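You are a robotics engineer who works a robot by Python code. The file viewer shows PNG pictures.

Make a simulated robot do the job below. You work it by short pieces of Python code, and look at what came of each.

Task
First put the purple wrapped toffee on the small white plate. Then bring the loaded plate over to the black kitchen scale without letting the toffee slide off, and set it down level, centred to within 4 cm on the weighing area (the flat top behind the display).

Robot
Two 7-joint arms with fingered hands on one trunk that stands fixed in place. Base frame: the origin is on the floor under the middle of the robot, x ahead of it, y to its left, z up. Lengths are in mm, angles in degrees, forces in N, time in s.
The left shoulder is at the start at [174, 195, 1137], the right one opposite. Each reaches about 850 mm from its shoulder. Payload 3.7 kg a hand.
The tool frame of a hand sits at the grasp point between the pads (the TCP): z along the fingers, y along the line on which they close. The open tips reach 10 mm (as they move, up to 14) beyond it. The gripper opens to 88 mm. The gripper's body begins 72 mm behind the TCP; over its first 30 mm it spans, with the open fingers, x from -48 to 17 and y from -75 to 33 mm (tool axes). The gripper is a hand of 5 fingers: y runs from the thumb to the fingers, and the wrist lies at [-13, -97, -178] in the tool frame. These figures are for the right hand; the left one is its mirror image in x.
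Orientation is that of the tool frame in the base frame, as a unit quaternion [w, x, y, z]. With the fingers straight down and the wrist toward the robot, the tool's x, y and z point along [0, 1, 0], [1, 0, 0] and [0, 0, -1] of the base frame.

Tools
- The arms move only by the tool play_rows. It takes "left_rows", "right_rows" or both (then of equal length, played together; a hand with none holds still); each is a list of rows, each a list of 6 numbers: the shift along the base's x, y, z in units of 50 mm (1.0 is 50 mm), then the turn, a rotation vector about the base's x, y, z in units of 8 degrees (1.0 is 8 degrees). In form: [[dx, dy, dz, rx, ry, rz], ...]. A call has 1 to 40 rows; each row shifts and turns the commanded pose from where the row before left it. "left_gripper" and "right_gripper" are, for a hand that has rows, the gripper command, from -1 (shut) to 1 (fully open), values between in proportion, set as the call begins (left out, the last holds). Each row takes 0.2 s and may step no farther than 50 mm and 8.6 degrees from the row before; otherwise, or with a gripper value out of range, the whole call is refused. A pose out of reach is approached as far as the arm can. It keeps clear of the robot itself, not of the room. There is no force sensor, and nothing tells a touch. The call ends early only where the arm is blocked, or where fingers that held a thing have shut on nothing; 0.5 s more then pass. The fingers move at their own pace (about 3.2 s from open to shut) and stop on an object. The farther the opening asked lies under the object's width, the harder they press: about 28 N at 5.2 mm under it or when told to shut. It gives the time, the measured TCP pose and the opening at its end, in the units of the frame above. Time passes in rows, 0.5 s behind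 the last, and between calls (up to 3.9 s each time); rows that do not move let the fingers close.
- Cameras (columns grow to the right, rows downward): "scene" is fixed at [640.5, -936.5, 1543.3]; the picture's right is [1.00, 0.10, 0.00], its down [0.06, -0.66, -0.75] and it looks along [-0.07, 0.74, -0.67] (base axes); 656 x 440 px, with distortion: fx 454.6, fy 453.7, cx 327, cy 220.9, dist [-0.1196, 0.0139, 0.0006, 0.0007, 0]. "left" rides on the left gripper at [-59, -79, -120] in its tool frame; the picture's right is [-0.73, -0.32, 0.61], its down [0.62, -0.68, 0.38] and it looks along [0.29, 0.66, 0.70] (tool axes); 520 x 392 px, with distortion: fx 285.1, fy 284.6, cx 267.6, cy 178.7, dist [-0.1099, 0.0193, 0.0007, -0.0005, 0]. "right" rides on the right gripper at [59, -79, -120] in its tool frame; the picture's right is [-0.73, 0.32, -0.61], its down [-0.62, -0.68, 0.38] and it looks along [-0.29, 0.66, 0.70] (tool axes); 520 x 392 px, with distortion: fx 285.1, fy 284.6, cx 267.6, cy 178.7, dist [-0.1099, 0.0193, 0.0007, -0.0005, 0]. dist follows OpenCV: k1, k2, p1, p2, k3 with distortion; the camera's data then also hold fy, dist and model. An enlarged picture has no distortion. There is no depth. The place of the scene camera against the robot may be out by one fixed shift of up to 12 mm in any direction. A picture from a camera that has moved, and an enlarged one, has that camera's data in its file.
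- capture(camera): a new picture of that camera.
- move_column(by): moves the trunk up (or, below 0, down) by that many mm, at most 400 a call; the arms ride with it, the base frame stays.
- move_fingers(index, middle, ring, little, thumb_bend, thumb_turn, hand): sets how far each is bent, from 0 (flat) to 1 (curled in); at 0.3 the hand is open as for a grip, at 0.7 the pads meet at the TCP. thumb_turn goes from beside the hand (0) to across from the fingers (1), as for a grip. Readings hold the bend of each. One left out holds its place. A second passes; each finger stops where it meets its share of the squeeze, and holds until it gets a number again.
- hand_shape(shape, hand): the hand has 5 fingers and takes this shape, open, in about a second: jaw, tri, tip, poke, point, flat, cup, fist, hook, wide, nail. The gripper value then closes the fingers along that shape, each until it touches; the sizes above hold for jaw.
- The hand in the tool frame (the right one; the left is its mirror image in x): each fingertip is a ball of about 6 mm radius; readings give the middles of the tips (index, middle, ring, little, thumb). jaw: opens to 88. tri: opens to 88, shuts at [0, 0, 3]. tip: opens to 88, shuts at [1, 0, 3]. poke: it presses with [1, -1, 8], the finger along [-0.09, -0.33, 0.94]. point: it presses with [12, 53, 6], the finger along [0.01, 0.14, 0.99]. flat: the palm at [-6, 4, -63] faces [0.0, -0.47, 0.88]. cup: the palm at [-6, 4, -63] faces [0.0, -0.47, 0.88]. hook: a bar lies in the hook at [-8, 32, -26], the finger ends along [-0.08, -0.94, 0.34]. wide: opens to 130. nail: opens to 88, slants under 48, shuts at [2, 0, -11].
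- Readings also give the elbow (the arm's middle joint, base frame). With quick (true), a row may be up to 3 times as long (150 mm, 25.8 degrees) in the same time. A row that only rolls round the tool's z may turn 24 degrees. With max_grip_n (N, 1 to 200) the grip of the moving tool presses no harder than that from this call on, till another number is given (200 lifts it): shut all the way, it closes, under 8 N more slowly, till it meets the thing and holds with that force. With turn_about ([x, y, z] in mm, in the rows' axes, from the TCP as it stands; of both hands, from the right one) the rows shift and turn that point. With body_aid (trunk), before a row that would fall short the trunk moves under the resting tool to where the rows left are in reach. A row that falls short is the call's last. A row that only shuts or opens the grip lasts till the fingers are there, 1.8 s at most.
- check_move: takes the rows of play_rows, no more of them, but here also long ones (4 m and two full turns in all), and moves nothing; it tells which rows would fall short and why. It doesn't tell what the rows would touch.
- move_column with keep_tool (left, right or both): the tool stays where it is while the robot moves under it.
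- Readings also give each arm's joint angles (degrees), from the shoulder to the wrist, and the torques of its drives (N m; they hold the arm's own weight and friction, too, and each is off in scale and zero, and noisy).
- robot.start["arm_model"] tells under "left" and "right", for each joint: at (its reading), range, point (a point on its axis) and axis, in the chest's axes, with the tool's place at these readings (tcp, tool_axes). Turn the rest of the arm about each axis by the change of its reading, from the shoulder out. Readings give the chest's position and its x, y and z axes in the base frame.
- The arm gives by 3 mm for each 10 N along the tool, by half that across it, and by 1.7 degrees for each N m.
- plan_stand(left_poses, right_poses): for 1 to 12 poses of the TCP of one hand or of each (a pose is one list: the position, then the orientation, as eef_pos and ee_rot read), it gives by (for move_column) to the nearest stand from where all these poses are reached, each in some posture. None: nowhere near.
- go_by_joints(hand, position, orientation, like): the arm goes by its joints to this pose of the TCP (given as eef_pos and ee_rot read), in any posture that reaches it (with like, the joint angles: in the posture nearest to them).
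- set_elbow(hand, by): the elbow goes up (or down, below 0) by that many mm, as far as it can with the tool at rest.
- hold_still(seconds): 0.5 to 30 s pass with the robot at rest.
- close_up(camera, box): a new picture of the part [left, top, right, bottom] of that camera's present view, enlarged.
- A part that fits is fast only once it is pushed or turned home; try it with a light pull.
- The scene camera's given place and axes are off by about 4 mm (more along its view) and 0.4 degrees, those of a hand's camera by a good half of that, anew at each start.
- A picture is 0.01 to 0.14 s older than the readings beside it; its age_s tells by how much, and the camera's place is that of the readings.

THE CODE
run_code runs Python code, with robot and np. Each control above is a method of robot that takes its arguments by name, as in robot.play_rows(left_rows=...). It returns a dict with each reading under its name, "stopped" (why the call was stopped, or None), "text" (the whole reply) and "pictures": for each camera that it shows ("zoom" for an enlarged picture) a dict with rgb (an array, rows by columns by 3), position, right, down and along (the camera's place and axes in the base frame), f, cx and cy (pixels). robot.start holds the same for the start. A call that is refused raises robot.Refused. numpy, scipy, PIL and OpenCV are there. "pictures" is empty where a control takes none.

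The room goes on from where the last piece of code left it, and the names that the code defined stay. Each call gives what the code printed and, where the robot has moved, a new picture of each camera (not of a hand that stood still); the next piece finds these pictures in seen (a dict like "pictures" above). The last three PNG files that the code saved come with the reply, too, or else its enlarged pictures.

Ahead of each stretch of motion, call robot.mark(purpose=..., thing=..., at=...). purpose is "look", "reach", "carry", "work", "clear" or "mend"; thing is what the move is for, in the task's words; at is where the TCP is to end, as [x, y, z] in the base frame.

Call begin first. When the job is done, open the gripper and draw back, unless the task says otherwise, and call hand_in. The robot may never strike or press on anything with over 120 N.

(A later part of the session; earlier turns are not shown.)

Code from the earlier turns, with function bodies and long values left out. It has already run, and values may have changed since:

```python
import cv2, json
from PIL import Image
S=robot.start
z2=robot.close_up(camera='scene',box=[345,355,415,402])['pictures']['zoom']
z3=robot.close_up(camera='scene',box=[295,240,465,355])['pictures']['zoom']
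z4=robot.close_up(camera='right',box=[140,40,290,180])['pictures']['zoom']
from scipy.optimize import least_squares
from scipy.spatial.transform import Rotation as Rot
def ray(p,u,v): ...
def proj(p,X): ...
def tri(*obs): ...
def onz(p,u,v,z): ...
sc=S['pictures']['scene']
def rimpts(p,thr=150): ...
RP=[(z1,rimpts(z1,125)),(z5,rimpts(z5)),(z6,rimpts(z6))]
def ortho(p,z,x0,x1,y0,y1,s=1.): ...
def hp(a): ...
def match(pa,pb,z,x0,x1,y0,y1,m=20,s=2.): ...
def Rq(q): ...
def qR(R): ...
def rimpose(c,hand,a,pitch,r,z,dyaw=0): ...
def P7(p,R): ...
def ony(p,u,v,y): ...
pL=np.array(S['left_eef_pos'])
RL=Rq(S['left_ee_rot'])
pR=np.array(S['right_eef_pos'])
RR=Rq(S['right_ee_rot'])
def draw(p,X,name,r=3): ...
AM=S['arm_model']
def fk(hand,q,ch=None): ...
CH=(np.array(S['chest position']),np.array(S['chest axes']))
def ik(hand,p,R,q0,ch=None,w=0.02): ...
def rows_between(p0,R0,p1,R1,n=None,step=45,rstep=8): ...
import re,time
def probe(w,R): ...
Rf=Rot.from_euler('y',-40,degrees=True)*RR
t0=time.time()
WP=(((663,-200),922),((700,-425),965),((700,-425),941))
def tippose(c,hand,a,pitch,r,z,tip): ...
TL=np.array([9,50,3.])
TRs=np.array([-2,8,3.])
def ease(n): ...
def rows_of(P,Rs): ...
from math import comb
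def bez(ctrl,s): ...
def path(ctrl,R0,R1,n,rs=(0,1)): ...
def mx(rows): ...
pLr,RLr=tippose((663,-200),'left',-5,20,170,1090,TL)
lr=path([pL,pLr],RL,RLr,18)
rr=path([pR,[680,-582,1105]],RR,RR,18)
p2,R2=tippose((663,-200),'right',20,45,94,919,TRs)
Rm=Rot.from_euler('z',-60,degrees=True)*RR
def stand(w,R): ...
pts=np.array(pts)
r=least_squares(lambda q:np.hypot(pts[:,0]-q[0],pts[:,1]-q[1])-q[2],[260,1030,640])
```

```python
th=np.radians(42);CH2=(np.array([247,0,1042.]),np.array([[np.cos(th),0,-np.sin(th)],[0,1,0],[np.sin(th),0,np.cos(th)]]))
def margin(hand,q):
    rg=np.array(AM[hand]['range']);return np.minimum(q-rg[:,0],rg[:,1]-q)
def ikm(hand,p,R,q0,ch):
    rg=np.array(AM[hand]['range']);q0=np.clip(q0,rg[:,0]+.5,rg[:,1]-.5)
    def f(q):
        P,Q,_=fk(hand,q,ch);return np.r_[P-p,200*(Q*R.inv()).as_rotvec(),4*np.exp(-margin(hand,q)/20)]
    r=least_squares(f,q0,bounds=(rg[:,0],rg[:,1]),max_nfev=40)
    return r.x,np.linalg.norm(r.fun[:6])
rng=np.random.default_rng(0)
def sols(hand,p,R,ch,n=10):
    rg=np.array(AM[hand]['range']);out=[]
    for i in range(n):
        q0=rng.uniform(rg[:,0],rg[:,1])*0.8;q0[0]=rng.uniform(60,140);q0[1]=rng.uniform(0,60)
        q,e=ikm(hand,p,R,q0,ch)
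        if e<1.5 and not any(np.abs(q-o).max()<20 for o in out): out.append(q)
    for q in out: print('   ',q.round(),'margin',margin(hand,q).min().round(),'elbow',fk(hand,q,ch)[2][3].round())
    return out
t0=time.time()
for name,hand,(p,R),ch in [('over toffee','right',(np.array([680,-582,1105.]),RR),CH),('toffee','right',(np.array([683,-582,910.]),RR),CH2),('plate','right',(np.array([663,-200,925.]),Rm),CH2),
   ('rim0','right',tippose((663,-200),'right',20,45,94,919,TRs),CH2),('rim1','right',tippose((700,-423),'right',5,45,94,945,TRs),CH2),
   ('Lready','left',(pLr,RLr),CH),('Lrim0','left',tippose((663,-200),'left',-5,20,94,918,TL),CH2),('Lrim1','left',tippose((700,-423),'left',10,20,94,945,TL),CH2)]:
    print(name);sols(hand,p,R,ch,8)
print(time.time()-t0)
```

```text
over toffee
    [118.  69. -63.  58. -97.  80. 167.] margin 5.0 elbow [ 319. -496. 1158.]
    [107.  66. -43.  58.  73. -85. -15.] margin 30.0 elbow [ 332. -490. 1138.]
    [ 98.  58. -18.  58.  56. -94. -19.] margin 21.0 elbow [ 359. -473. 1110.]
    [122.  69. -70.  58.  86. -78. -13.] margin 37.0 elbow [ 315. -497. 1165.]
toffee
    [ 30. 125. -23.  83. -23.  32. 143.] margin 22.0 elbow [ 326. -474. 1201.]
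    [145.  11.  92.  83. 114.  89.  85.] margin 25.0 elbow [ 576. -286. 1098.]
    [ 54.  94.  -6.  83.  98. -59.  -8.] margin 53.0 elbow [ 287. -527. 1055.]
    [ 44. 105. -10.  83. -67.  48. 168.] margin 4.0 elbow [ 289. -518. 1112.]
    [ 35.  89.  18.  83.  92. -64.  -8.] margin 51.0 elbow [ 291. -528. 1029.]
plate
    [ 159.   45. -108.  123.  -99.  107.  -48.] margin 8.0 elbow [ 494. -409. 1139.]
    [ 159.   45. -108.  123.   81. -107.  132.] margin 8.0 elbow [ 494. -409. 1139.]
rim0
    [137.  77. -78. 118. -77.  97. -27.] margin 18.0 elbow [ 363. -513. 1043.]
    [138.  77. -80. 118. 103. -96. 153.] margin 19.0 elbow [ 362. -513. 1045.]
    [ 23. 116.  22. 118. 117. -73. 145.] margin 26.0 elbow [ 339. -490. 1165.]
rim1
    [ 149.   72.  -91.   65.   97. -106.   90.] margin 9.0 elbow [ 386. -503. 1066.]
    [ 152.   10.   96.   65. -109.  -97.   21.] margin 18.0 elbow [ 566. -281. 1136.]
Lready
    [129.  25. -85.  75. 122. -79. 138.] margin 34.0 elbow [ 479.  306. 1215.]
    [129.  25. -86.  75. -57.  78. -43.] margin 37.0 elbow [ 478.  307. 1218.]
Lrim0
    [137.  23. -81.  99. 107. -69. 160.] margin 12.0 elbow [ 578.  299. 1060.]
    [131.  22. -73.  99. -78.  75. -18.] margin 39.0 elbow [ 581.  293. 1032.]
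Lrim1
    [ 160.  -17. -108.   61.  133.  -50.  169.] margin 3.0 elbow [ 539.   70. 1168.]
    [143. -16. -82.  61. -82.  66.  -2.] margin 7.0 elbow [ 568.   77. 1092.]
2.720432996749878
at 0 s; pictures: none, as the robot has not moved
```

```python
def jpath(hand,q0,q1,ch=None):
    q0=np.array(q0);q1=np.array(q1);a=fk(hand,q0,ch)[0];b=fk(hand,q1,ch)[0]
    for s in np.linspace(0,1,9):
        P,R,pt=fk(hand,q0+(q1-q0)*s,ch);t=np.clip((P-a)@(b-a)/((b-a)@(b-a)),0,1)
        print('  ',round(s,2),P.round(),'dev',np.linalg.norm(P-a-t*(b-a)).round(),'elb',pt[3].round(),'wr',pt[5].round())
qr1,e=ik('right',np.array([680,-582,1105.]),RR,np.array([122,69,-70,58,86,-78,-13.]));print(qr1.round(),e);jpath('right',S['right_joint angles'],qr1)
ql1,e=ik('left',pLr,RLr,np.array([129,25,-86,75,-57,78,-43.]));print(ql1.round(),e);jpath('left',S['left_joint angles'],ql1)
for a0,a1 in ((-15,0),(-5,10),(10,25)):
  for pl in (0,10,20):
    o=[]
    for c,a,z in (((663,-200),a0,918),((700,-423),a1,945)):
        p,R=tippose(c,'left',a,pl,94,z,TL)
        q,e=ikm('left',p,R,np.array([150,0,-95,70,120,-60,155.]),CH2);o.append((q.round().tolist(),round(e,1)))
    print(a0,a1,pl,o)
```

```text
[122.  69. -70.  58.  86. -78. -13.] 8.451982810530386e-05
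   0.0 [ 358. -479. 1161.] dev 0.0 elb [ -31. -396. 1308.] wr [ 261. -492. 1339.]
   0.12 [ 439. -499. 1217.] dev 69.0 elb [ -14. -439. 1268.] wr [ 273. -539. 1326.]
   0.25 [ 494. -554. 1280.] dev 145.0 elb [  15. -474. 1230.] wr [ 295. -580. 1308.]
   0.38 [ 528. -635. 1313.] dev 208.0 elb [  54. -502. 1197.] wr [ 328. -612. 1289.]
   0.5 [ 555. -712. 1297.] dev 240.0 elb [ 101. -520. 1171.] wr [ 370. -633. 1272.]
   0.62 [ 589. -754. 1240.] dev 230.0 elb [ 154. -529. 1155.] wr [ 421. -642. 1260.]
   0.75 [ 628. -740. 1170.] dev 178.0 elb [ 209. -528. 1148.] wr [ 476. -638. 1258.]
   0.88 [ 662. -675. 1119.] dev 96.0 elb [ 264. -517. 1152.] wr [ 531. -622. 1265.]
   1.0 [ 680. -582. 1105.] dev 0.0 elb [ 315. -497. 1165.] wr [ 583. -595. 1283.]
[129.  25. -86.  75. -57.  78. -43.] 0.00011408455252301213
   0.0 [ 619.  -33. 1164.] dev 0.0 elb [ 502.  241. 1180.] wr [ 522.  -20. 1342.]
   0.12 [ 693.  -68. 1207.] dev 71.0 elb [ 500.  249. 1185.] wr [ 544.  -17. 1335.]
   0.25 [ 744.  -88. 1270.] dev 151.0 elb [ 498.  257. 1190.] wr [ 565.  -11. 1327.]
   0.38 [ 761. -105. 1333.] dev 217.0 elb [ 495.  265. 1195.] wr [ 5.87e+02 -1.00e+00  1.32e+03]
   0.5 [ 747. -126. 1370.] dev 253.0 elb [ 492.  274. 1200.] wr [ 608.   11. 1313.]
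   0.62 [ 717. -148. 1363.] dev 246.0 elb [ 489.  282. 1205.] wr [ 629.   26. 1306.]
   0.75 [ 692. -154. 1308.] dev 198.0 elb [ 486.  290. 1209.] wr [ 649.   44. 1300.]
   0.88 [ 683. -124. 1222.] dev 113.0 elb [ 482.  298. 1213.] wr [ 668.   65. 1295.]
   1.0 [ 686.  -46. 1138.] dev 0.0 elb [ 478.  307. 1217.] wr [ 685.   89. 1290.]
-15 0 0 [([123.0, 27.0, -71.0, 92.0, 118.0, -65.0, 135.0], np.float64(0.0)), ([145.0, -4.0, -96.0, 71.0, 126.0, -37.0, 153.0], np.float64(0.1))]
-15 0 10 [([131.0, 24.0, -77.0, 91.0, 116.0, -69.0, 140.0], np.float64(0.0)), ([147.0, -10.0, -94.0, 62.0, 122.0, -50.0, 156.0], np.float64(0.1))]
-15 0 20 [([136.0, 20.0, -81.0, 89.0, 113.0, -74.0, 144.0], np.float64(0.0)), ([147.0, -18.0, -89.0, 50.0, 116.0, -65.0, 157.0], np.float64(0.1))]
-5 10 0 [([135.0, 34.0, -87.0, 104.0, 120.0, -46.0, 146.0], np.float64(0.0)), ([163.0, -8.0, -116.0, 81.0, 143.0, -17.0, 162.0], np.float64(0.3))]
-5 10 10 [([142.0, 29.0, -91.0, 102.0, 118.0, -52.0, 152.0], np.float64(0.1)), ([163.0, -12.0, -113.0, 73.0, 139.0, -32.0, 166.0], np.float64(0.4))]
-5 10 20 [([146.0, 24.0, -93.0, 99.0, 116.0, -60.0, 156.0], np.float64(0.1)), ([160.0, -17.0, -108.0, 61.0, 133.0, -50.0, 169.0], np.float64(0.3))]
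10 25 0 [([168.0, 29.0, -125.0, 120.0, 131.0, -11.0, 159.0], np.float64(0.5)), ([170.0, -12.0, -122.0, 86.0, 149.0, -7.0, 172.0], np.float64(33.7))]
10 25 10 [([170.0, 25.0, -122.0, 116.0, 127.0, -23.0, 168.0], np.float64(0.7)), ([170.0, -16.0, -120.0, 75.0, 150.0, -25.0, 172.0], np.float64(33.6))]
10 25 20 [([170.0, 20.0, -118.0, 110.0, 126.0, -36.0, 172.0], np.float64(0.7)), ([170.0, -23.0, -120.0, 62.0, 152.0, -43.0, 172.0], np.float64(29.1))]
at 0 s; pictures: none, as the robot has not moved
```

```python
def show(r,hands=('left','right')):
    global last
    last=r
    print('t',r['time_s'],'stopped',r['stopped'])
    for h in hands:
        print(h,r[h+'_eef_pos'],r[h+'_ee_rot'],'w',r[h+'_gripper_width'],r[h+'_shape'],r[h+'_bend'])
        print('  q',r[h+'_joint angles'],'tq',r[h+'_joint torques'],'elbow',r[h+'_elbow'])
        print('  tips',r[h+'_fingertips'])
def pose(h,r=None):
    r=r or last;return np.array(r[h+'_eef_pos'],float),Rq(r[h+'_ee_rot'])
def tipsW(h,r=None):
    r=r or last;p,R=pose(h,r);return (p+R.apply(r[h+'_fingertips'])).round(1)
robot.mark(purpose='reach',thing='purple wrapped toffee',at=[683,-582,912])
try:
    r=robot.go_by_joints(hand='right',position=[675,-580,1150],orientation=qR(RR),like=[122,69,-70,58,86,-78,-13]);show(r)
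except robot.Refused as e: print('refused',e)
```

```text
t 4.6 stopped None
left [618.8, -32.8, 1164.7] [0.0, 0.707, 0.707, 0.0] w 87.6 jaw [0.3, 0.3, 0.3, 0.3, 0.3, 0.97]
  q [119.7, 12.5, -58.7, 100.0, 59.9, -115.3, 71.7] tq [16.45, 0.04, 6.88, 0.92, -0.31, 0.29, 0.02] elbow [502.4, 242.2, 1179.4]
  tips [[-5.2, 49.1, 1.5], [9.1, 49.9, 2.9], [22.5, 50.3, 0.4], [36.0, 48.1, -16.7], [-0.1, -50.0, 0.9]]
right [674.5, -579.4, 1150.1] [-0.001, 0.707, 0.707, 0.002] w 87.9 jaw [0.3, 0.3, 0.3, 0.3, 0.3, 0.97]
  q [125.8, 66.3, -64.6, 53.9, 81.2, -84.9, -14.2] tq [11.85, -2.45, 5.01, 2.28, 0.05, 0.54, 0.01] elbow [328.5, -491.4, 1180.0]
  tips [[4.7, 48.9, 1.8], [-9.1, 50.1, 3.5], [-23.5, 49.6, 0.2], [-36.6, 48.0, -15.9], [-0.1, -50.1, 0.8]]
at 5 s; pictures: scene, right
```

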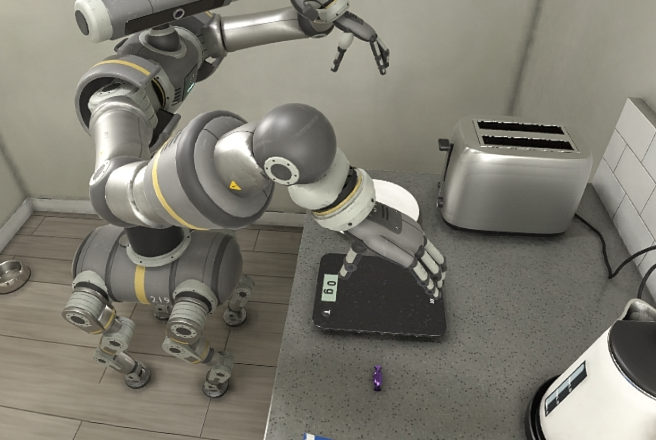

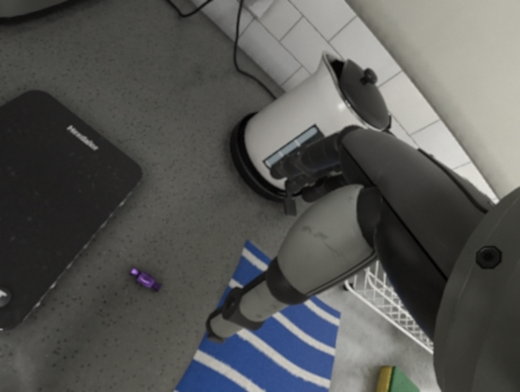

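```python
rc1=seen['right'];st1=last
t1=robot.close_up(camera='right',box=[105,250,185,310])['pictures']['zoom']
s1=robot.close_up(camera='right',box=[0,80,200,340])['pictures']['zoom']
def purple(p):
    a=p['rgb'].astype(int);m=((a[...,2]-a[...,1])>14)&((a[...,0]-a[...,1])>5)
    m=cv2.morphologyEx(m.astype(np.uint8),cv2.MORPH_CLOSE,np.ones((7,7),np.uint8))
    n,lab,st,cen=cv2.connectedComponentsWithStats(m);i=1+np.argmax(st[1:,4]);return cen[i],st[i]
c0=purple(z2);c1=purple(t1);print(c0,c1)
print(tri((z2,*c0[0]),(t1,*c1[0])),onz(t1,*c1[0],916))
print('H',tri((z4,340,125.5),(rc1,83.5,137.5)),tri((z3,520.5,207),(rc1,83.5,137.5)))
pLr,RLr=tippose((663,-200),'left',-12,15,215,1085,TL);print(pLr)
pl_,Rl_=pose('left');pr_,Rr_=pose('right')
lr=path([pl_,pLr],Rl_,RLr,18);rr=path([pr_,[683,-582,1085]],Rr_,RR,18)
print(mx(lr),mx(rr),robot.check_move(left_rows=lr,right_rows=rr)['text'])
```

```text
(array([303.7763625 , 218.90422496]), array([  263,    99,    83,   240, 14367], dtype=int32)) (array([273.23121387, 186.23526874]), array([  170,   110,   203,   154, 11591], dtype=int32))
(array([ 682.4, -583.6,  912.2]), [0.8, 0.8]) [ 680.7 -583.1  916. ]
H (array([ 770.8, -424.1,  930.2]), [1.5, 1.5]) (array([ 773.2, -421.7,  926.4]), [0.3, 0.3])
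[ 714.41624848   -1.39317837 1134.07274845]
(np.float64(7.7), np.float64(7.6)) (np.float64(4.8), np.float64(0.0)) every row is in reach
left fingertips at the last pose, as now bent (base frame): [[722.0, 9.0, 1086.0], [708.0, 11.0, 1084.0], [695.0, 17.0, 1085.0], [685.0, 34.0, 1091.0], [712.0, -14.0, 1182.0]]
right fingertips at the last pose, as now bent (base frame): [[733.0, -578.0, 1083.0], [734.0, -592.0, 1082.0], [734.0, -606.0, 1085.0], [732.0, -619.0, 1101.0], [634.0, -583.0, 1084.0]]
at 5 s; pictures: scene, 187_zoom.png, 188_zoom.png
```

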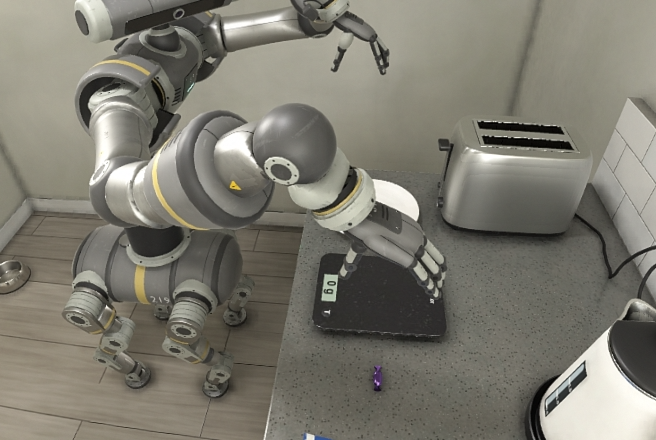

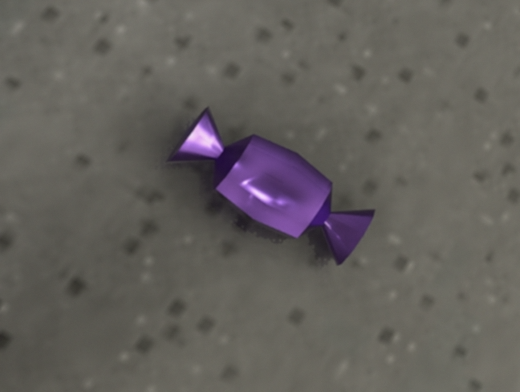

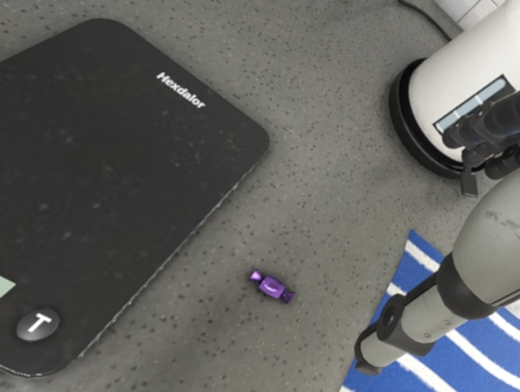

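```python
robot.mark(purpose='reach',thing='purple wrapped toffee',at=[682,-585,905])
r=robot.hand_shape(shape='nail',hand='right');show(r,['right'])
r=robot.play_rows(left_rows=lr,right_rows=rr,right_gripper=-1+2*27/88);show(r);print(r['chest position'],r['chest axes'])
```

```text
t 5.5 stopped None
right [674.7, -579.7, 1149.8] [0.0, 0.707, 0.707, 0.002] w 85.7 nail [0.31, 0.9, 0.92, 0.93, 0.33, 0.97]
  q [125.7, 66.3, -64.6, 53.9, 81.1, -84.8, -14.2] tq [12.2, -2.51, 4.91, 2.18, 0.09, 0.42, -0.02] elbow [328.5, -491.4, 1180.0]
  tips [[-0.4, 47.8, 1.8], [-8.1, -3.3, -35.3], [-21.1, -5.8, -41.8], [-31.3, -6.7, -47.7], [-0.1, -50.1, 0.8]]
t 9.6 stopped None
left [714.6, -0.5, 1134.2] [-0.063, 0.083, 0.789, -0.605] w 87.6 jaw [0.3, 0.3, 0.3, 0.3, 0.3, 0.97]
  q [113.8, 21.5, -59.5, 63.0, 108.1, -96.2, 125.4] tq [20.0, -0.7, 6.62, 2.74, 0.52, 0.24, -0.11] elbow [495.6, 293.0, 1148.6]
  tips [[-5.2, 49.1, 1.5], [9.1, 49.9, 2.9], [22.5, 50.3, 0.4], [36.0, 48.1, -16.7], [-0.1, -50.0, 0.9]]
right [683.9, -582.6, 1085.7] [0.001, 0.707, 0.707, -0.002] w 27.0 nail [0.69, 0.93, 0.95, 0.96, 0.5, 1.0]
  q [116.1, 69.5, -64.8, 58.4, 84.1, -76.5, -13.2] tq [12.43, 0.06, 5.45, 2.0, 0.06, 0.41, -0.03] elbow [316.0, -496.9, 1151.0]
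  tips [[1.8, 18.6, -9.7], [-8.6, -3.0, -40.4], [-21.0, -6.2, -46.6], [-30.2, -6.6, -52.6], [1.2, -21.0, -10.3]]
[156.0, -0.6, 1145.0] [[0.9076, 0.0, -0.4199], [0.0, 1.0, 0.0], [0.4199, 0.0, 0.9076]]
at 10 s; pictures: scene, right, left
```

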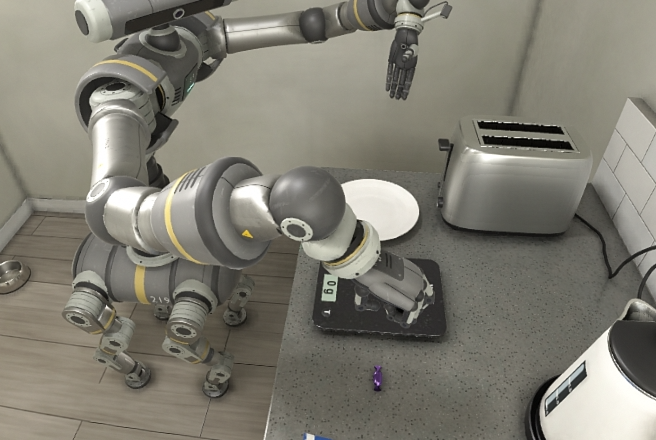

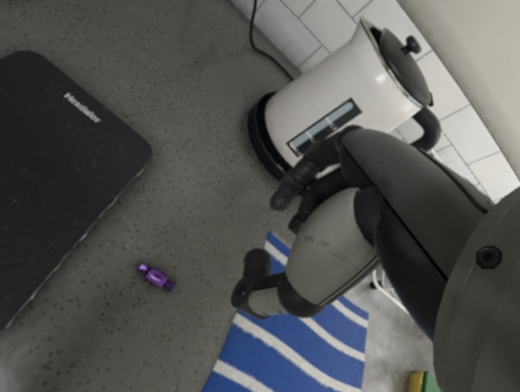

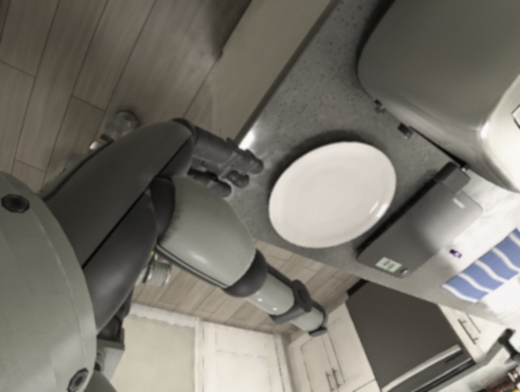

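```python
rc2=seen['right'];lc2=seen['left'];sc2=seen['scene'];st2=last
t2=robot.close_up(camera='right',box=[115,245,195,305])['pictures']['zoom']
pl2=robot.close_up(camera='left',box=[250,130,420,260])['pictures']['zoom']
r=robot.move_column(by=-100);show(r);print(r['chest position'],r['chest axes'],r['trunk travel left (down, up)'])
```

```text
t 11.4 stopped None
left [712.9, -0.6, 1036.8] [-0.064, 0.086, 0.789, -0.605] w 87.6 jaw [0.3, 0.3, 0.3, 0.3, 0.3, 0.97]
  q [118.3, 21.0, -36.3, 87.4, 97.2, -107.1, 143.6] tq [17.38, 1.03, 5.28, 2.89, 0.19, 0.5, -0.04] elbow [566.6, 295.9, 968.4]
  tips [[-5.2, 49.1, 1.5], [9.1, 49.9, 2.9], [22.5, 50.3, 0.4], [36.0, 48.1, -16.7], [-0.1, -50.0, 0.9]]
right [682.8, -582.6, 987.9] [0.004, 0.708, 0.706, -0.002] w 27.0 nail [0.69, 0.93, 0.95, 0.96, 0.5, 1.0]
  q [96.0, 76.9, -15.0, 77.3, 77.1, -87.5, -9.2] tq [8.51, 9.35, 5.22, 2.1, 0.0, 0.52, -0.07] elbow [336.1, -516.8, 1003.2]
  tips [[1.8, 18.6, -9.7], [-8.6, -3.0, -40.4], [-21.0, -6.2, -46.6], [-30.2, -6.6, -52.6], [1.2, -21.0, -10.3]]
[236.5, 0.5, 1043.0] [[0.7209, -0.0001, -0.6931], [0.0, 1.0, -0.0001], [0.6931, 0.0001, 0.7209]] [-60.0, 356.0]
at 11 s; pictures: scene, right, left, 194_zoom.png, 195_zoom.png
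```

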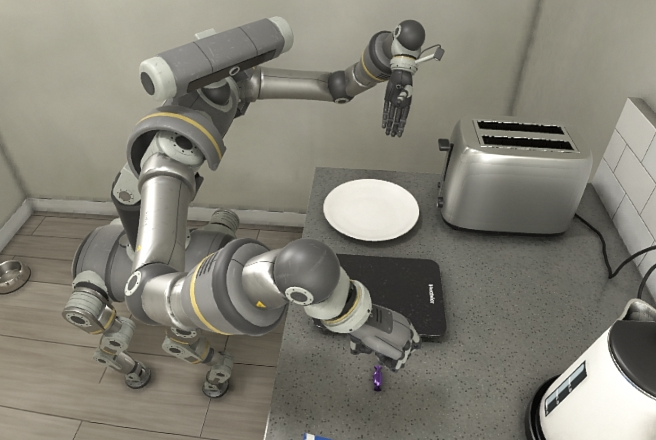

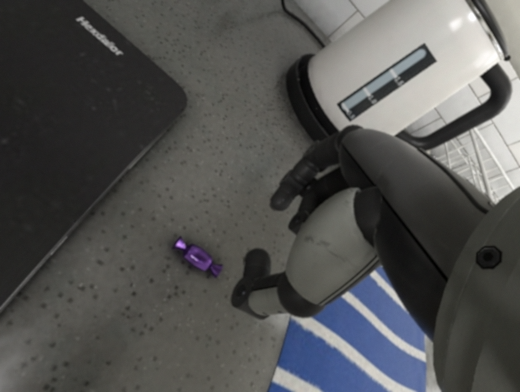

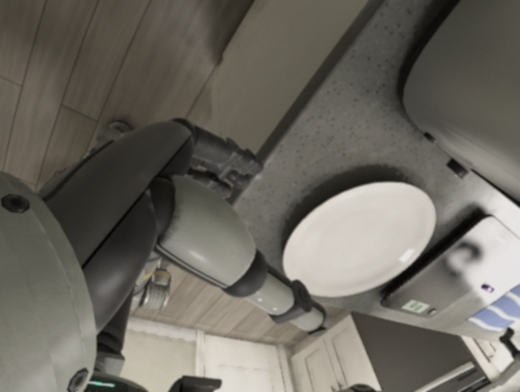

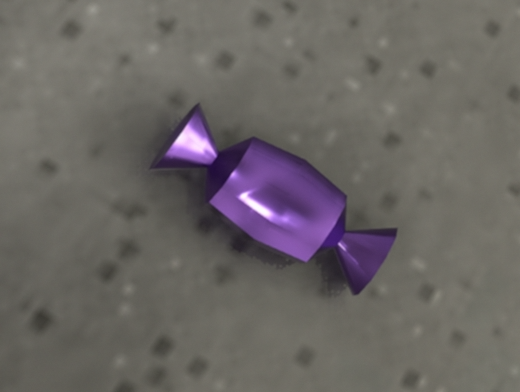

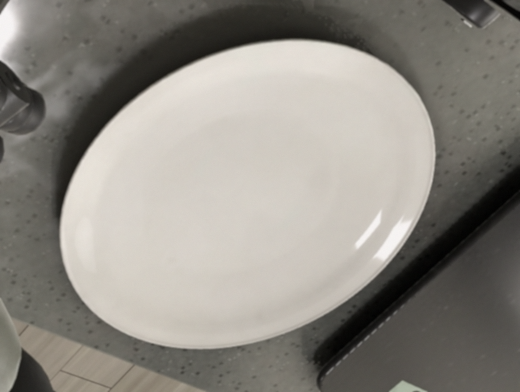

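```python
rc3=seen['right'];lc3=seen['left'];sc3=seen['scene'];st3=last
CH2=(np.array(last['chest position']),np.array(last['chest axes']))
t3=robot.close_up(camera='right',box=[150,222,246,294])['pictures']['zoom']
pl3=robot.close_up(camera='left',box=[265,160,455,310])['pictures']['zoom']
f3=robot.close_up(camera='right',box=[200,170,360,320])['pictures']['zoom']
g3=robot.close_up(camera='scene',box=[335,325,430,400])['pictures']['zoom']
c2=purple(t2);c3=purple(t3)
print(tri((t1,*c1[0]),(t2,*c2[0]),(t3,*c3[0])),tri((z2,*c0[0]),(t3,*c3[0])))
for z in (910,914,918,922): print(z,onz(t1,*c1[0],z),onz(t2,*c2[0],z),onz(t3,*c3[0],z),onz(z2,*c0[0],z))
for z in (900,904,908,912):
    print(z,match(rc3,rc2,z,705,800,-620,-535),match(rc3,rc1,z,705,800,-620,-535),match(rc3,sc,z,705,800,-620,-535),match(t3,z2,z,695,715,-600,-565,m=8))
RP2=RP+[(pl2,rimpts(pl2,160))]
for z in (922,926,930,934):
    out=[]
    for p,pts in RP2+[(pl3,rimpts(pl3,160))]:
        P=np.array([onz(p,u,v,z) for u,v in pts])
        r=least_squares(lambda q:np.hypot(P[:,0]-q[0],P[:,1]-q[1])-q[2],[663,-200,100],loss='cauchy')
        out.append((r.x.round(1).tolist()))
    print(z,out)
draw(f3,tipsW('right'),'a.png');draw(g3,tipsW('right'),'b.png');Image.fromarray(pl3['rgb']).save('c.png')
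```

```text
(array([ 680.7, -583.1,  916.4]), [0.1, 0.8, 0.8]) (array([ 683. , -583.6,  912.4]), [0.2, 0.2])
910 [ 682.1 -584.1  910. ] [ 682.1 -585.1  910. ] [ 683.7 -584.4  910. ] [ 683.3 -582.1  910. ]
914 [ 681.1 -583.4  914. ] [ 681.  -584.3  914. ] [ 682.1 -583.1  914. ] [ 683.1 -584.3  914. ]
918 [ 680.2 -582.7  918. ] [ 680.  -583.4  918. ] [ 680.4 -581.9  918. ] [ 682.8 -586.6  918. ]
922 [ 679.2 -582.   922. ] [ 678.9 -582.6  922. ] [ 678.8 -580.7  922. ] [ 682.5 -588.8  922. ]
900 (0.85, -3.5, -0.5) (0.82, -3.5, 1.0) (0.78, -4.5, 7.0) (0.37, -3.0, 6.5)
904 (0.89, -2.5, -0.5) (0.87, -2.5, 0.5) (0.86, -2.5, 3.5) (0.36, -1.0, 3.5)
908 (0.9, -1.5, -1.0) (0.89, -1.5, -0.0) (0.89, -0.5, 0.5) (0.32, 0.5, 0.5)
912 (0.81, -0.5, -1.0) (0.79, 0.0, -0.0) (0.77, 2.0, -3.0) (0.3, 2.0, -3.0)
922 [[662.0, -191.0, 101.4], [672.2, -197.7, 101.7], [670.3, -198.4, 102.7], [655.4, -204.0, 101.8], [656.6, -203.9, 101.6]]
926 [[661.9, -195.8, 100.8], [667.9, -200.1, 100.6], [668.9, -197.2, 101.6], [657.1, -200.5, 100.5], [659.0, -198.8, 99.8]]
930 [[661.7, -200.6, 100.1], [663.5, -202.6, 99.5], [667.4, -196.0, 100.5], [658.8, -196.9, 99.2], [661.5, -193.7, 98.0]]
934 [[661.6, -205.4, 99.5], [659.1, -205.1, 98.3], [666.0, -194.8, 99.3], [660.5, -193.3, 97.9], [663.9, -188.6, 96.1]]
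at 11 s; pictures: a.png, b.png, c.png
```

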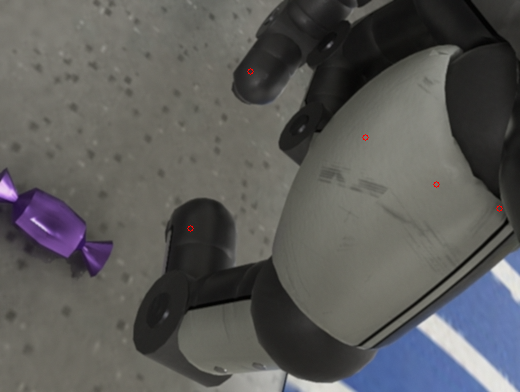

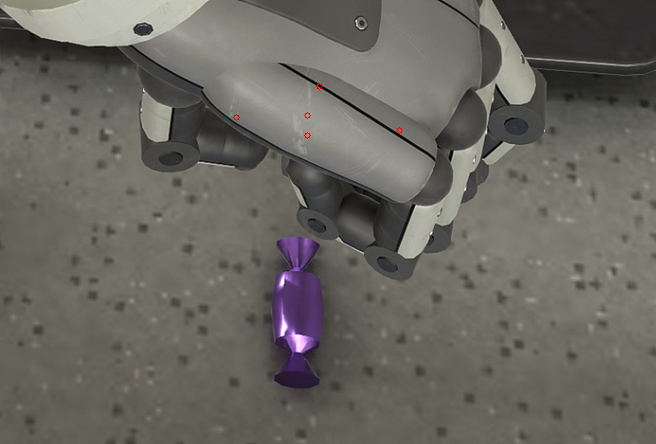

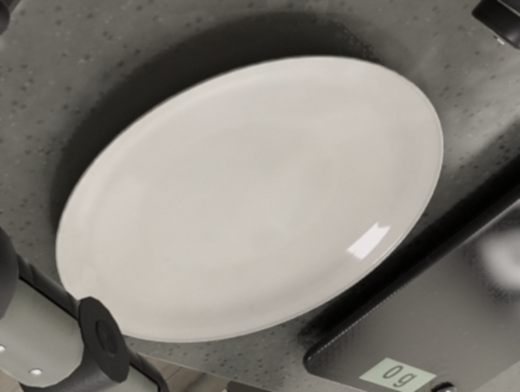

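```python
robot.mark(purpose='reach',thing='purple wrapped toffee',at=[682,-582,909])
p,R=pose('right')
rr=path([p,[682.3,-582.3,909]],R,RR,7)
r=robot.play_rows(right_rows=rr);show(r,['right'])
f4=robot.close_up(camera='right',box=[200,170,360,320])['pictures']['zoom']
g4=robot.close_up(camera='left',box=[455,260,515,310])['pictures']['zoom']
```

```text
t 13.1 stopped None
right [683.3, -581.7, 909.9] [0.001, 0.709, 0.706, 0.001] w 27.6 nail [0.69, 0.93, 0.95, 0.96, 0.5, 1.0]
  q [71.2, 85.0, -11.5, 81.6, 87.9, -68.1, -7.8] tq [5.74, 14.16, 5.27, 1.21, 0.11, -0.1, -0.1] elbow [296.4, -526.5, 1010.1]
  tips [[2.0, 19.0, -11.4], [-8.6, -3.0, -40.4], [-21.0, -6.2, -46.6], [-30.2, -6.6, -52.6], [1.2, -21.0, -10.3]]
at 13 s; pictures: scene, right, 203_zoom.png, 204_zoom.png
```

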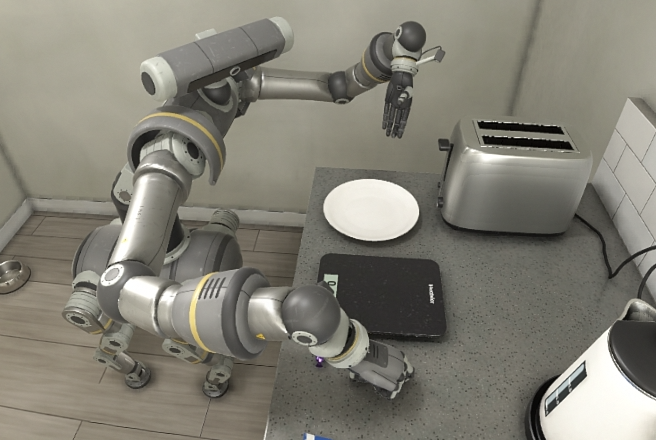

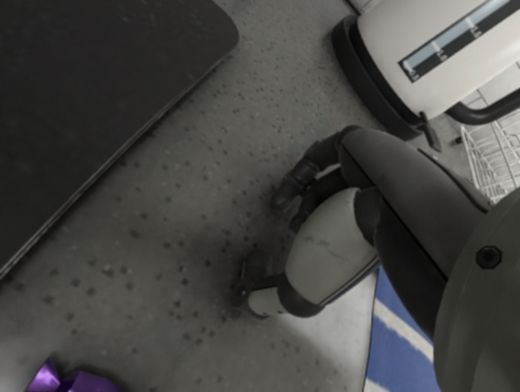

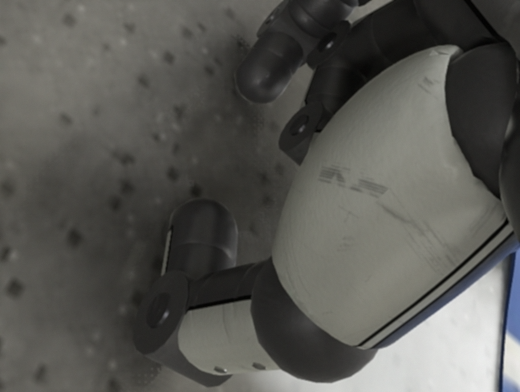

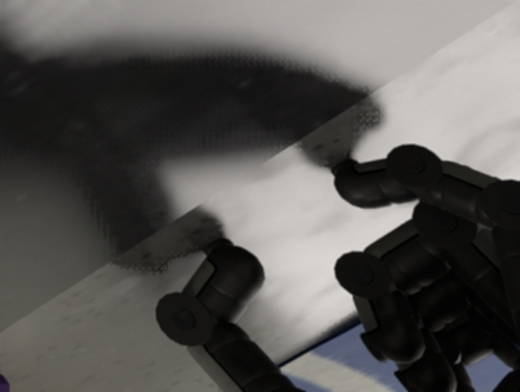

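```python
rc4=seen['right'];st4=last
a=robot.capture(camera='right');print(a['text'][:200])
g5=robot.close_up(camera='scene',box=[285,335,355,385])['pictures']['zoom']
l5=robot.close_up(camera='left',box=[425,270,505,330])['pictures']['zoom']
r5=robot.close_up(camera='right',box=[0,280,150,392])['pictures']['zoom']
print(purple(seen['scene']) , onz(sc,319,361,914),onz(rc4,60,385,917))
```

```text
taken
(array([318.98387097, 360.30645161]), array([315, 356,   9,  11,  62], dtype=int32)) [ 591.5 -562.5  914. ] [ 591.7 -539.1  917. ]
at 13 s; pictures: 207_zoom.png, 208_zoom.png, 209_zoom.png
```

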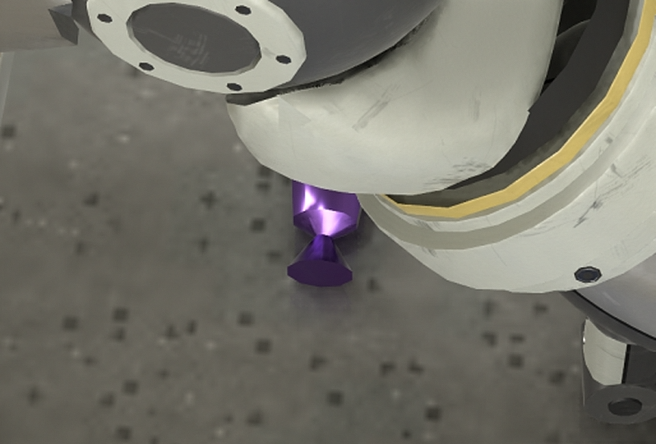

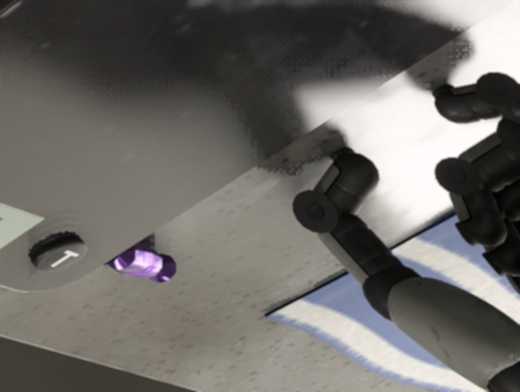

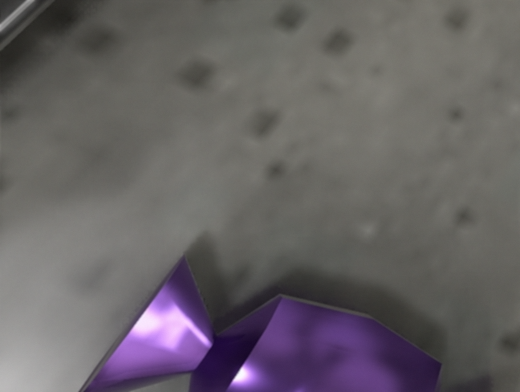

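```python
print('rest?',proj(rc4,onz(r5,184,256,917)))
for z in (913,917,920):
    print(z,'scene old',onz(z2,305,151,z),onz(z2,304,283,z),onz(z2,303,326,z),'new',onz(g5,323,236,z),onz(g5,320,272,z),onz(g5,327,195,z))
    print('   hand neck',onz(r5,204,356,z),'fan',onz(r5,184,256,z),onz(r5,83,391,z),'body edge',onz(r5,280,295,z),onz(r5,367,315,z),onz(r5,441,362,z))
print(tri((g5,323,236),(l5,163,268)),tri((g5,327,195),(l5,140,263)))
print(tipsW('right'))
print('left cam sees right tips at',proj(l5,tipsW('right')).round())
p,R=pose('right')
print(robot.check_move(right_rows=path([p,p+[0,0,70],[592,-548,985],[592,-548,940]],R,RR,12))['text'])
```

```text
rest? [[ 49.03434953 356.4275473 ]]
913 scene old [ 683.2 -571.2  913. ] [ 683.3 -595.3  913. ] [ 683.2 -602.8  913. ] new [ 592.1 -563.4  913. ] [ 592.4 -570.5  913. ] [ 591.9 -555.   913. ]
   hand neck [ 590.6 -539.3  913. ] fan [ 596.5 -532.   913. ] [ 585.7 -532.2  913. ] body edge [ 596.6 -542.1  913. ] [ 597.9 -551.1  913. ] [ 596.8 -561.   913. ]
917 scene old [ 682.9 -573.6  917. ] [ 683.  -597.4  917. ] [ 683. -605.  917.] new [ 592.4 -565.7  917. ] [ 592.7 -572.9  917. ] [ 592.2 -557.5  917. ]
   hand neck [ 591.  -538.8  917. ] fan [ 596.7 -531.7  917. ] [ 586.4 -531.9  917. ] body edge [ 596.9 -541.5  917. ] [ 598.1 -550.1  917. ] [ 597.  -559.8  917. ]
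920 scene old [ 682.7 -575.3  920. ] [ 682.8 -599.1  920. ] [ 682.8 -606.6  920. ] new [ 592.7 -567.5  920. ] [ 592.9 -574.6  920. ] [ 592.5 -559.3  920. ]
   hand neck [ 591.4 -538.4  920. ] fan [ 596.9 -531.5  920. ] [ 586.8 -531.7  920. ] body edge [ 597. -541.  920.] [ 598.2 -549.4  920. ] [ 597.2 -558.8  920. ]
(array([ 592.6, -563.9,  913.6]), [0.5, 0.5]) (array([ 591.1, -554.1,  911.9]), [0.7, 0.7])
[[ 702.3 -579.8  921.4]
 [ 680.1 -590.3  950.3]
 [ 676.9 -602.7  956.5]
 [ 676.4 -611.9  962.5]
 [ 662.3 -580.4  920.1]]
left cam sees right tips at [[473. 130.]
 [503. 253.]
 [526. 284.]
 [552. 307.]
 [366. 191.]]
every row is in reach
right fingertips at the last pose, as now bent (base frame): [[611.0, -547.0, 947.0], [589.0, -557.0, 976.0], [586.0, -570.0, 982.0], [585.0, -579.0, 988.0], [571.0, -548.0, 947.0]]
at 13 s; pictures: scene
```

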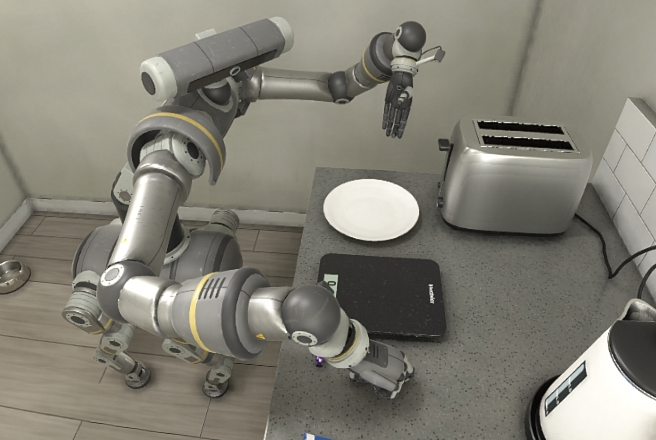

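```python
robot.mark(purpose='mend',thing='purple wrapped toffee',at=[592,-551,911])
p,R=pose('right')
rr=path([p,p+[0,0,50],[592,-551,965],[592,-551,934]],R,RR,11);print(mx(rr))
r=robot.play_rows(right_rows=rr,right_gripper=-1+2*34/88);show(r,['right'])
f5=robot.close_up(camera='right',box=[180,170,340,320])['pictures']['zoom']
l6=robot.close_up(camera='left',box=[425,275,485,335])['pictures']['zoom']
c=purple(f5);print(onz(f5,*c[0],918),tipsW('right'))
```

```text
(np.float64(17.5), np.float64(0.0))
t 15.6 stopped None
right [590.8, -551.2, 929.7] [-0.001, 0.704, 0.71, 0.0] w 34.3 nail [0.63, 0.93, 0.95, 0.96, 0.43, 1.0]
  q [82.6, 115.0, -44.8, 102.2, 113.4, -46.2, -8.4] tq [3.73, 12.69, 7.21, -1.86, 0.0, 0.42, 0.01] elbow [192.8, -504.3, 1139.3]
  tips [[2.2, 23.1, -10.4], [-8.6, -3.0, -40.4], [-21.0, -6.2, -46.6], [-30.2, -6.6, -52.6], [1.1, -24.3, -11.2]]
[ 589.3 -548.8  918. ] [[ 613.9 -548.8  940.1]
 [ 587.9 -559.9  970.1]
 [ 584.8 -572.3  976.3]
 [ 584.5 -581.5  982.3]
 [ 566.5 -550.3  940.9]]
at 16 s; pictures: scene, right, 213_zoom.png, 214_zoom.png
```

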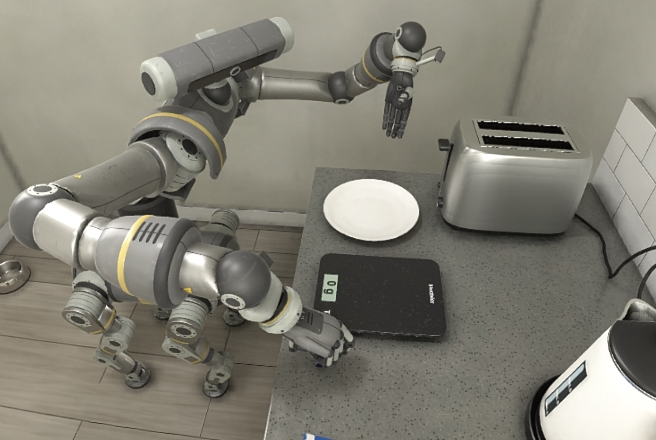

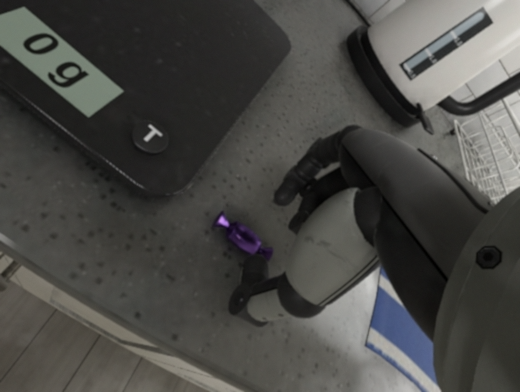

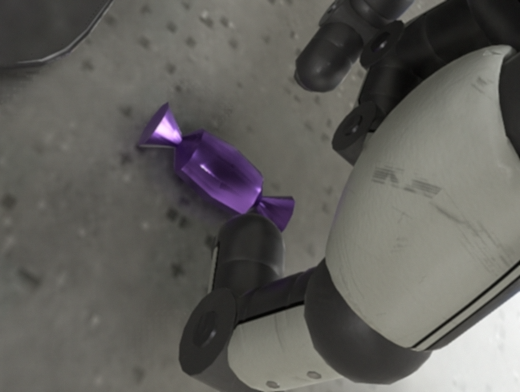

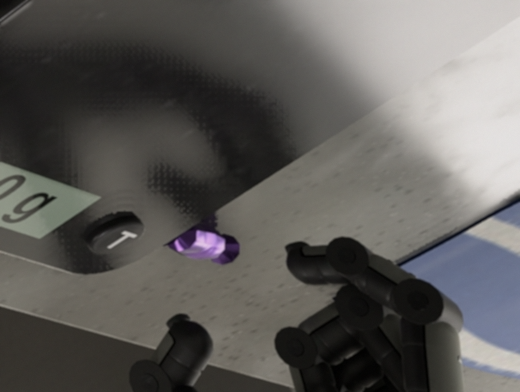

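```python
a=robot.capture(camera='right');print([k for k in a])
def campose(h,pic):
    p0=S['pictures'][h];P0,R0=pose(h,S)
    C0=np.stack([p0['right'],p0['down'],p0['along']],1);C=np.stack([pic['right'],pic['down'],pic['along']],1)
    R=Rot.from_matrix(C@C0.T)*R0
    return pic['position']-R.apply(R0.inv().apply(p0['position']-P0)),R
def now(h):
    return campose(h,robot.capture(camera=h)['pictures'][h])
for pic in (f5,seen['right'],a['pictures']['right']):
    P,R=campose('right',pic);print(P.round(1),np.round(qR(R),4))
f6=robot.close_up(camera='right',box=[180,170,340,320])['pictures']['zoom']
print(onz(f6,178,144,918),onz(f6,259,203,918))
P,R=campose('right',f6)
print('balls',onz(f6,318,68,P[2]+9.5),onz(f6,249,246,P[2]+9.5))
```

```text
['stopped', 'text', 'taken', 'pictures']
[ 590.7 -550.8  931.3] [ 2.000e-04  7.050e-01  7.092e-01 -1.000e-03]
[ 590.7 -550.8  931.3] [ 2.000e-04  7.050e-01  7.092e-01 -1.000e-03]
[ 590.7 -550.8  931.3] [ 2.000e-04  7.050e-01  7.092e-01 -1.000e-03]
[ 588.7 -538.2  918. ] [ 589.2 -562.   918. ]
balls [ 611.8 -550.9  940.8] [ 567.5 -551.6  940.8]
at 16 s; pictures: 217_zoom.png
```

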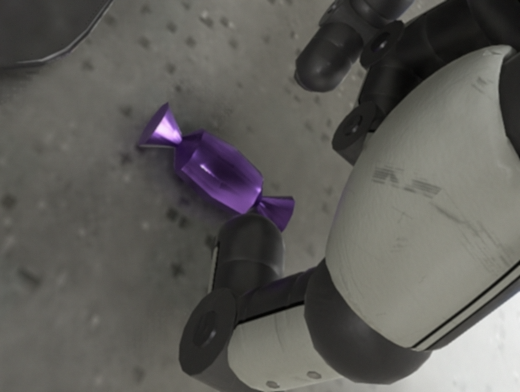

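```python
robot.mark(purpose='reach',thing='purple wrapped toffee',at=[590,-550,910])
p,R=now('right')
rr=path([p,[590.3,-550,909.3]],R,R,6)
r=robot.play_rows(right_rows=rr);show(r,['right']);print(now('right')[0])
f7=robot.close_up(camera='right',box=[190,170,350,320])['pictures']['zoom']
l7=robot.close_up(camera='left',box=[425,280,480,330])['pictures']['zoom']
```

```text
t 17.0 stopped None
right [590.8, -549.8, 909.9] [0.0, 0.705, 0.709, 0.0] w 34.9 nail [0.63, 0.93, 0.95, 0.96, 0.43, 1.0]
  q [82.4, 114.5, -47.7, 103.2, 112.3, -42.9, -8.3] tq [2.43, 11.06, 5.66, -1.26, -0.1, 0.01, -0.08] elbow [196.0, -504.9, 1134.1]
  tips [[1.4, 23.2, -11.6], [-8.6, -3.0, -40.4], [-21.0, -6.2, -46.6], [-30.2, -6.6, -52.6], [1.1, -24.3, -11.2]]
[ 591.22217375 -550.60559975  910.60446939]
at 17 s; pictures: scene, right, 221_zoom.png, 222_zoom.png
```

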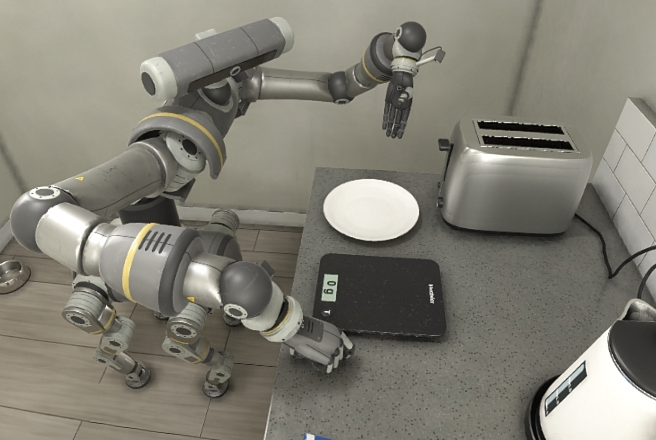

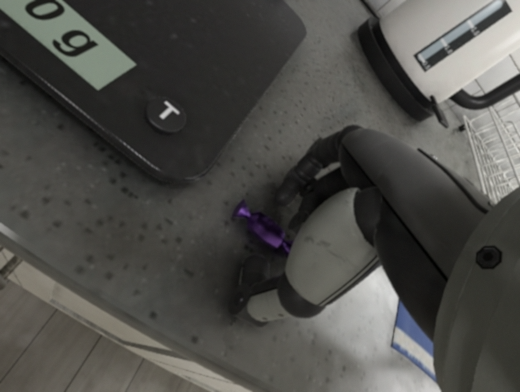

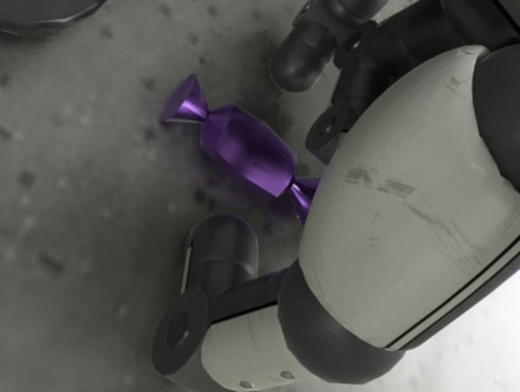

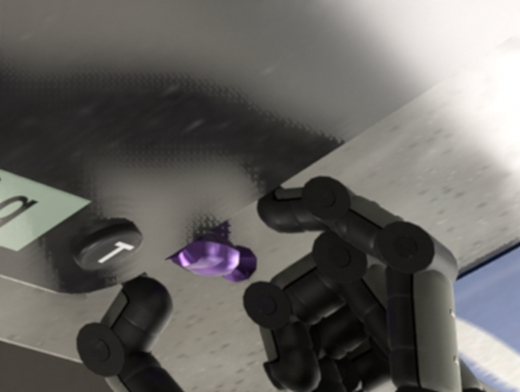

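```python
Z=[0,0,0,0,0,0]
r=robot.play_rows(right_rows=[Z],right_gripper=-1,max_grip_n=5);show(r,['right']);print(r['text'][:300])
f7=robot.close_up(camera='right',box=[190,170,350,320])['pictures']['zoom']
l7=robot.close_up(camera='left',box=[425,280,480,330])['pictures']['zoom']
```

```text
t 19.1 stopped None
right [590.8, -549.8, 909.5] [0.0, 0.705, 0.709, 0.0] w 8.4 nail [0.74, 0.97, 0.98, 0.99, 0.5, 1.0]
  q [82.4, 114.5, -47.7, 103.1, 112.3, -43.0, -8.3] tq [2.62, 11.83, 5.51, -1.39, 0.05, -0.11, -0.05] elbow [197.1, -505.2, 1129.9]
  tips [[2.8, 8.0, -11.4], [-7.1, -3.1, -44.8], [-21.3, -6.4, -51.0], [-30.4, -7.1, -55.5], [1.8, -13.7, -11.3]]
time_s: 19.1
left_eef_pos: [714.6, -0.1, 1034.4]
left_ee_rot: [-0.066, 0.084, 0.79, -0.604]
left_gripper_width: 87.6
left_shape: jaw
left_bend: [0.3, 0.3, 0.3, 0.3, 0.3, 0.97]
left_fingertips: [[-5.2, 49.1, 1.5], [9.1, 49.9, 2.9], [22.5, 50.3, 0.4], [36.0, 48.1, -16.7], [-0.1, -50.0, 0.9]]
left_join
at 19 s; pictures: scene, right, 225_zoom.png, 226_zoom.png
```

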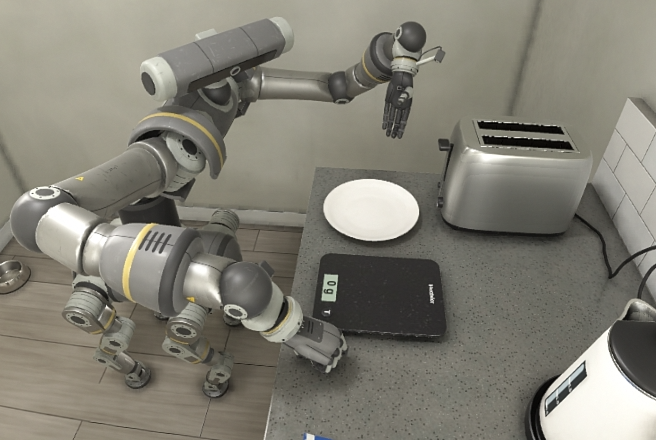

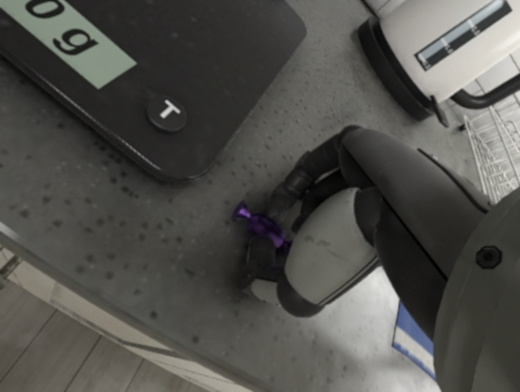

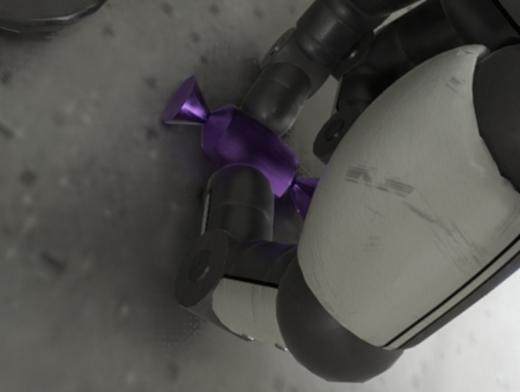

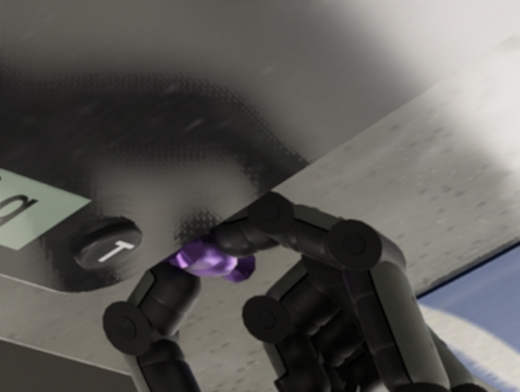

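```python
robot.mark(purpose='carry',thing='purple wrapped toffee',at=[664,-200,916])
r=robot.play_rows(right_rows=[[0,0,8/50,0,0,0]]*4);show(r,['right'])
f7=robot.close_up(camera='right',box=[190,170,350,320])['pictures']['zoom']
l7=robot.close_up(camera='left',box=[425,285,485,345])['pictures']['zoom']
p,R=now('right')
Rm=Rot.from_euler('z',-45,degrees=True)*RR
pa=np.array([664,-200,942.])
rr=path([p,p+[0,10,70],pa+[0,-10,70],pa],R,Rm,16);print(mx(rr))
p2,R2=tippose((662,-198),'right',22,45,94,920,TRs);p3,R3=tippose((700,-423),'right',12,45,94,950,TRs)
print(robot.check_move(right_rows=rr+rows_between(pa,Rm,p2+[0,-30,60],R2,8)+rows_between(p2+[0,-30,60],R2,p2,R2,2)+rows_between(p2,R2,p3,R3,8))['text'])
```

```text
t 20.3 stopped None
right [591.1, -551.5, 938.2] [-0.001, 0.705, 0.709, -0.001] w 7.9 nail [0.74, 0.99, 1.0, 1.0, 0.5, 1.0]
  q [82.7, 115.3, -43.4, 102.0, 113.7, -47.7, -8.2] tq [4.05, 12.38, 6.93, -1.73, 0.08, 0.36, -0.05] elbow [191.7, -505.8, 1138.3]
  tips [[3.2, 8.7, -9.6], [-7.3, -1.5, -46.9], [-20.6, -4.5, -53.9], [-31.1, -4.3, -57.9], [1.8, -13.7, -11.3]]
(np.float64(42.6), np.float64(3.8))
every row is in reach
right fingertips at the last pose, as now bent (base frame): [[683.0, -527.0, 958.0], [669.0, -544.0, 991.0], [655.0, -544.0, 997.0], [645.0, -544.0, 1000.0], [685.0, -514.0, 974.0]]
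at 20 s; pictures: scene, right, 229_zoom.png, 230_zoom.png
```

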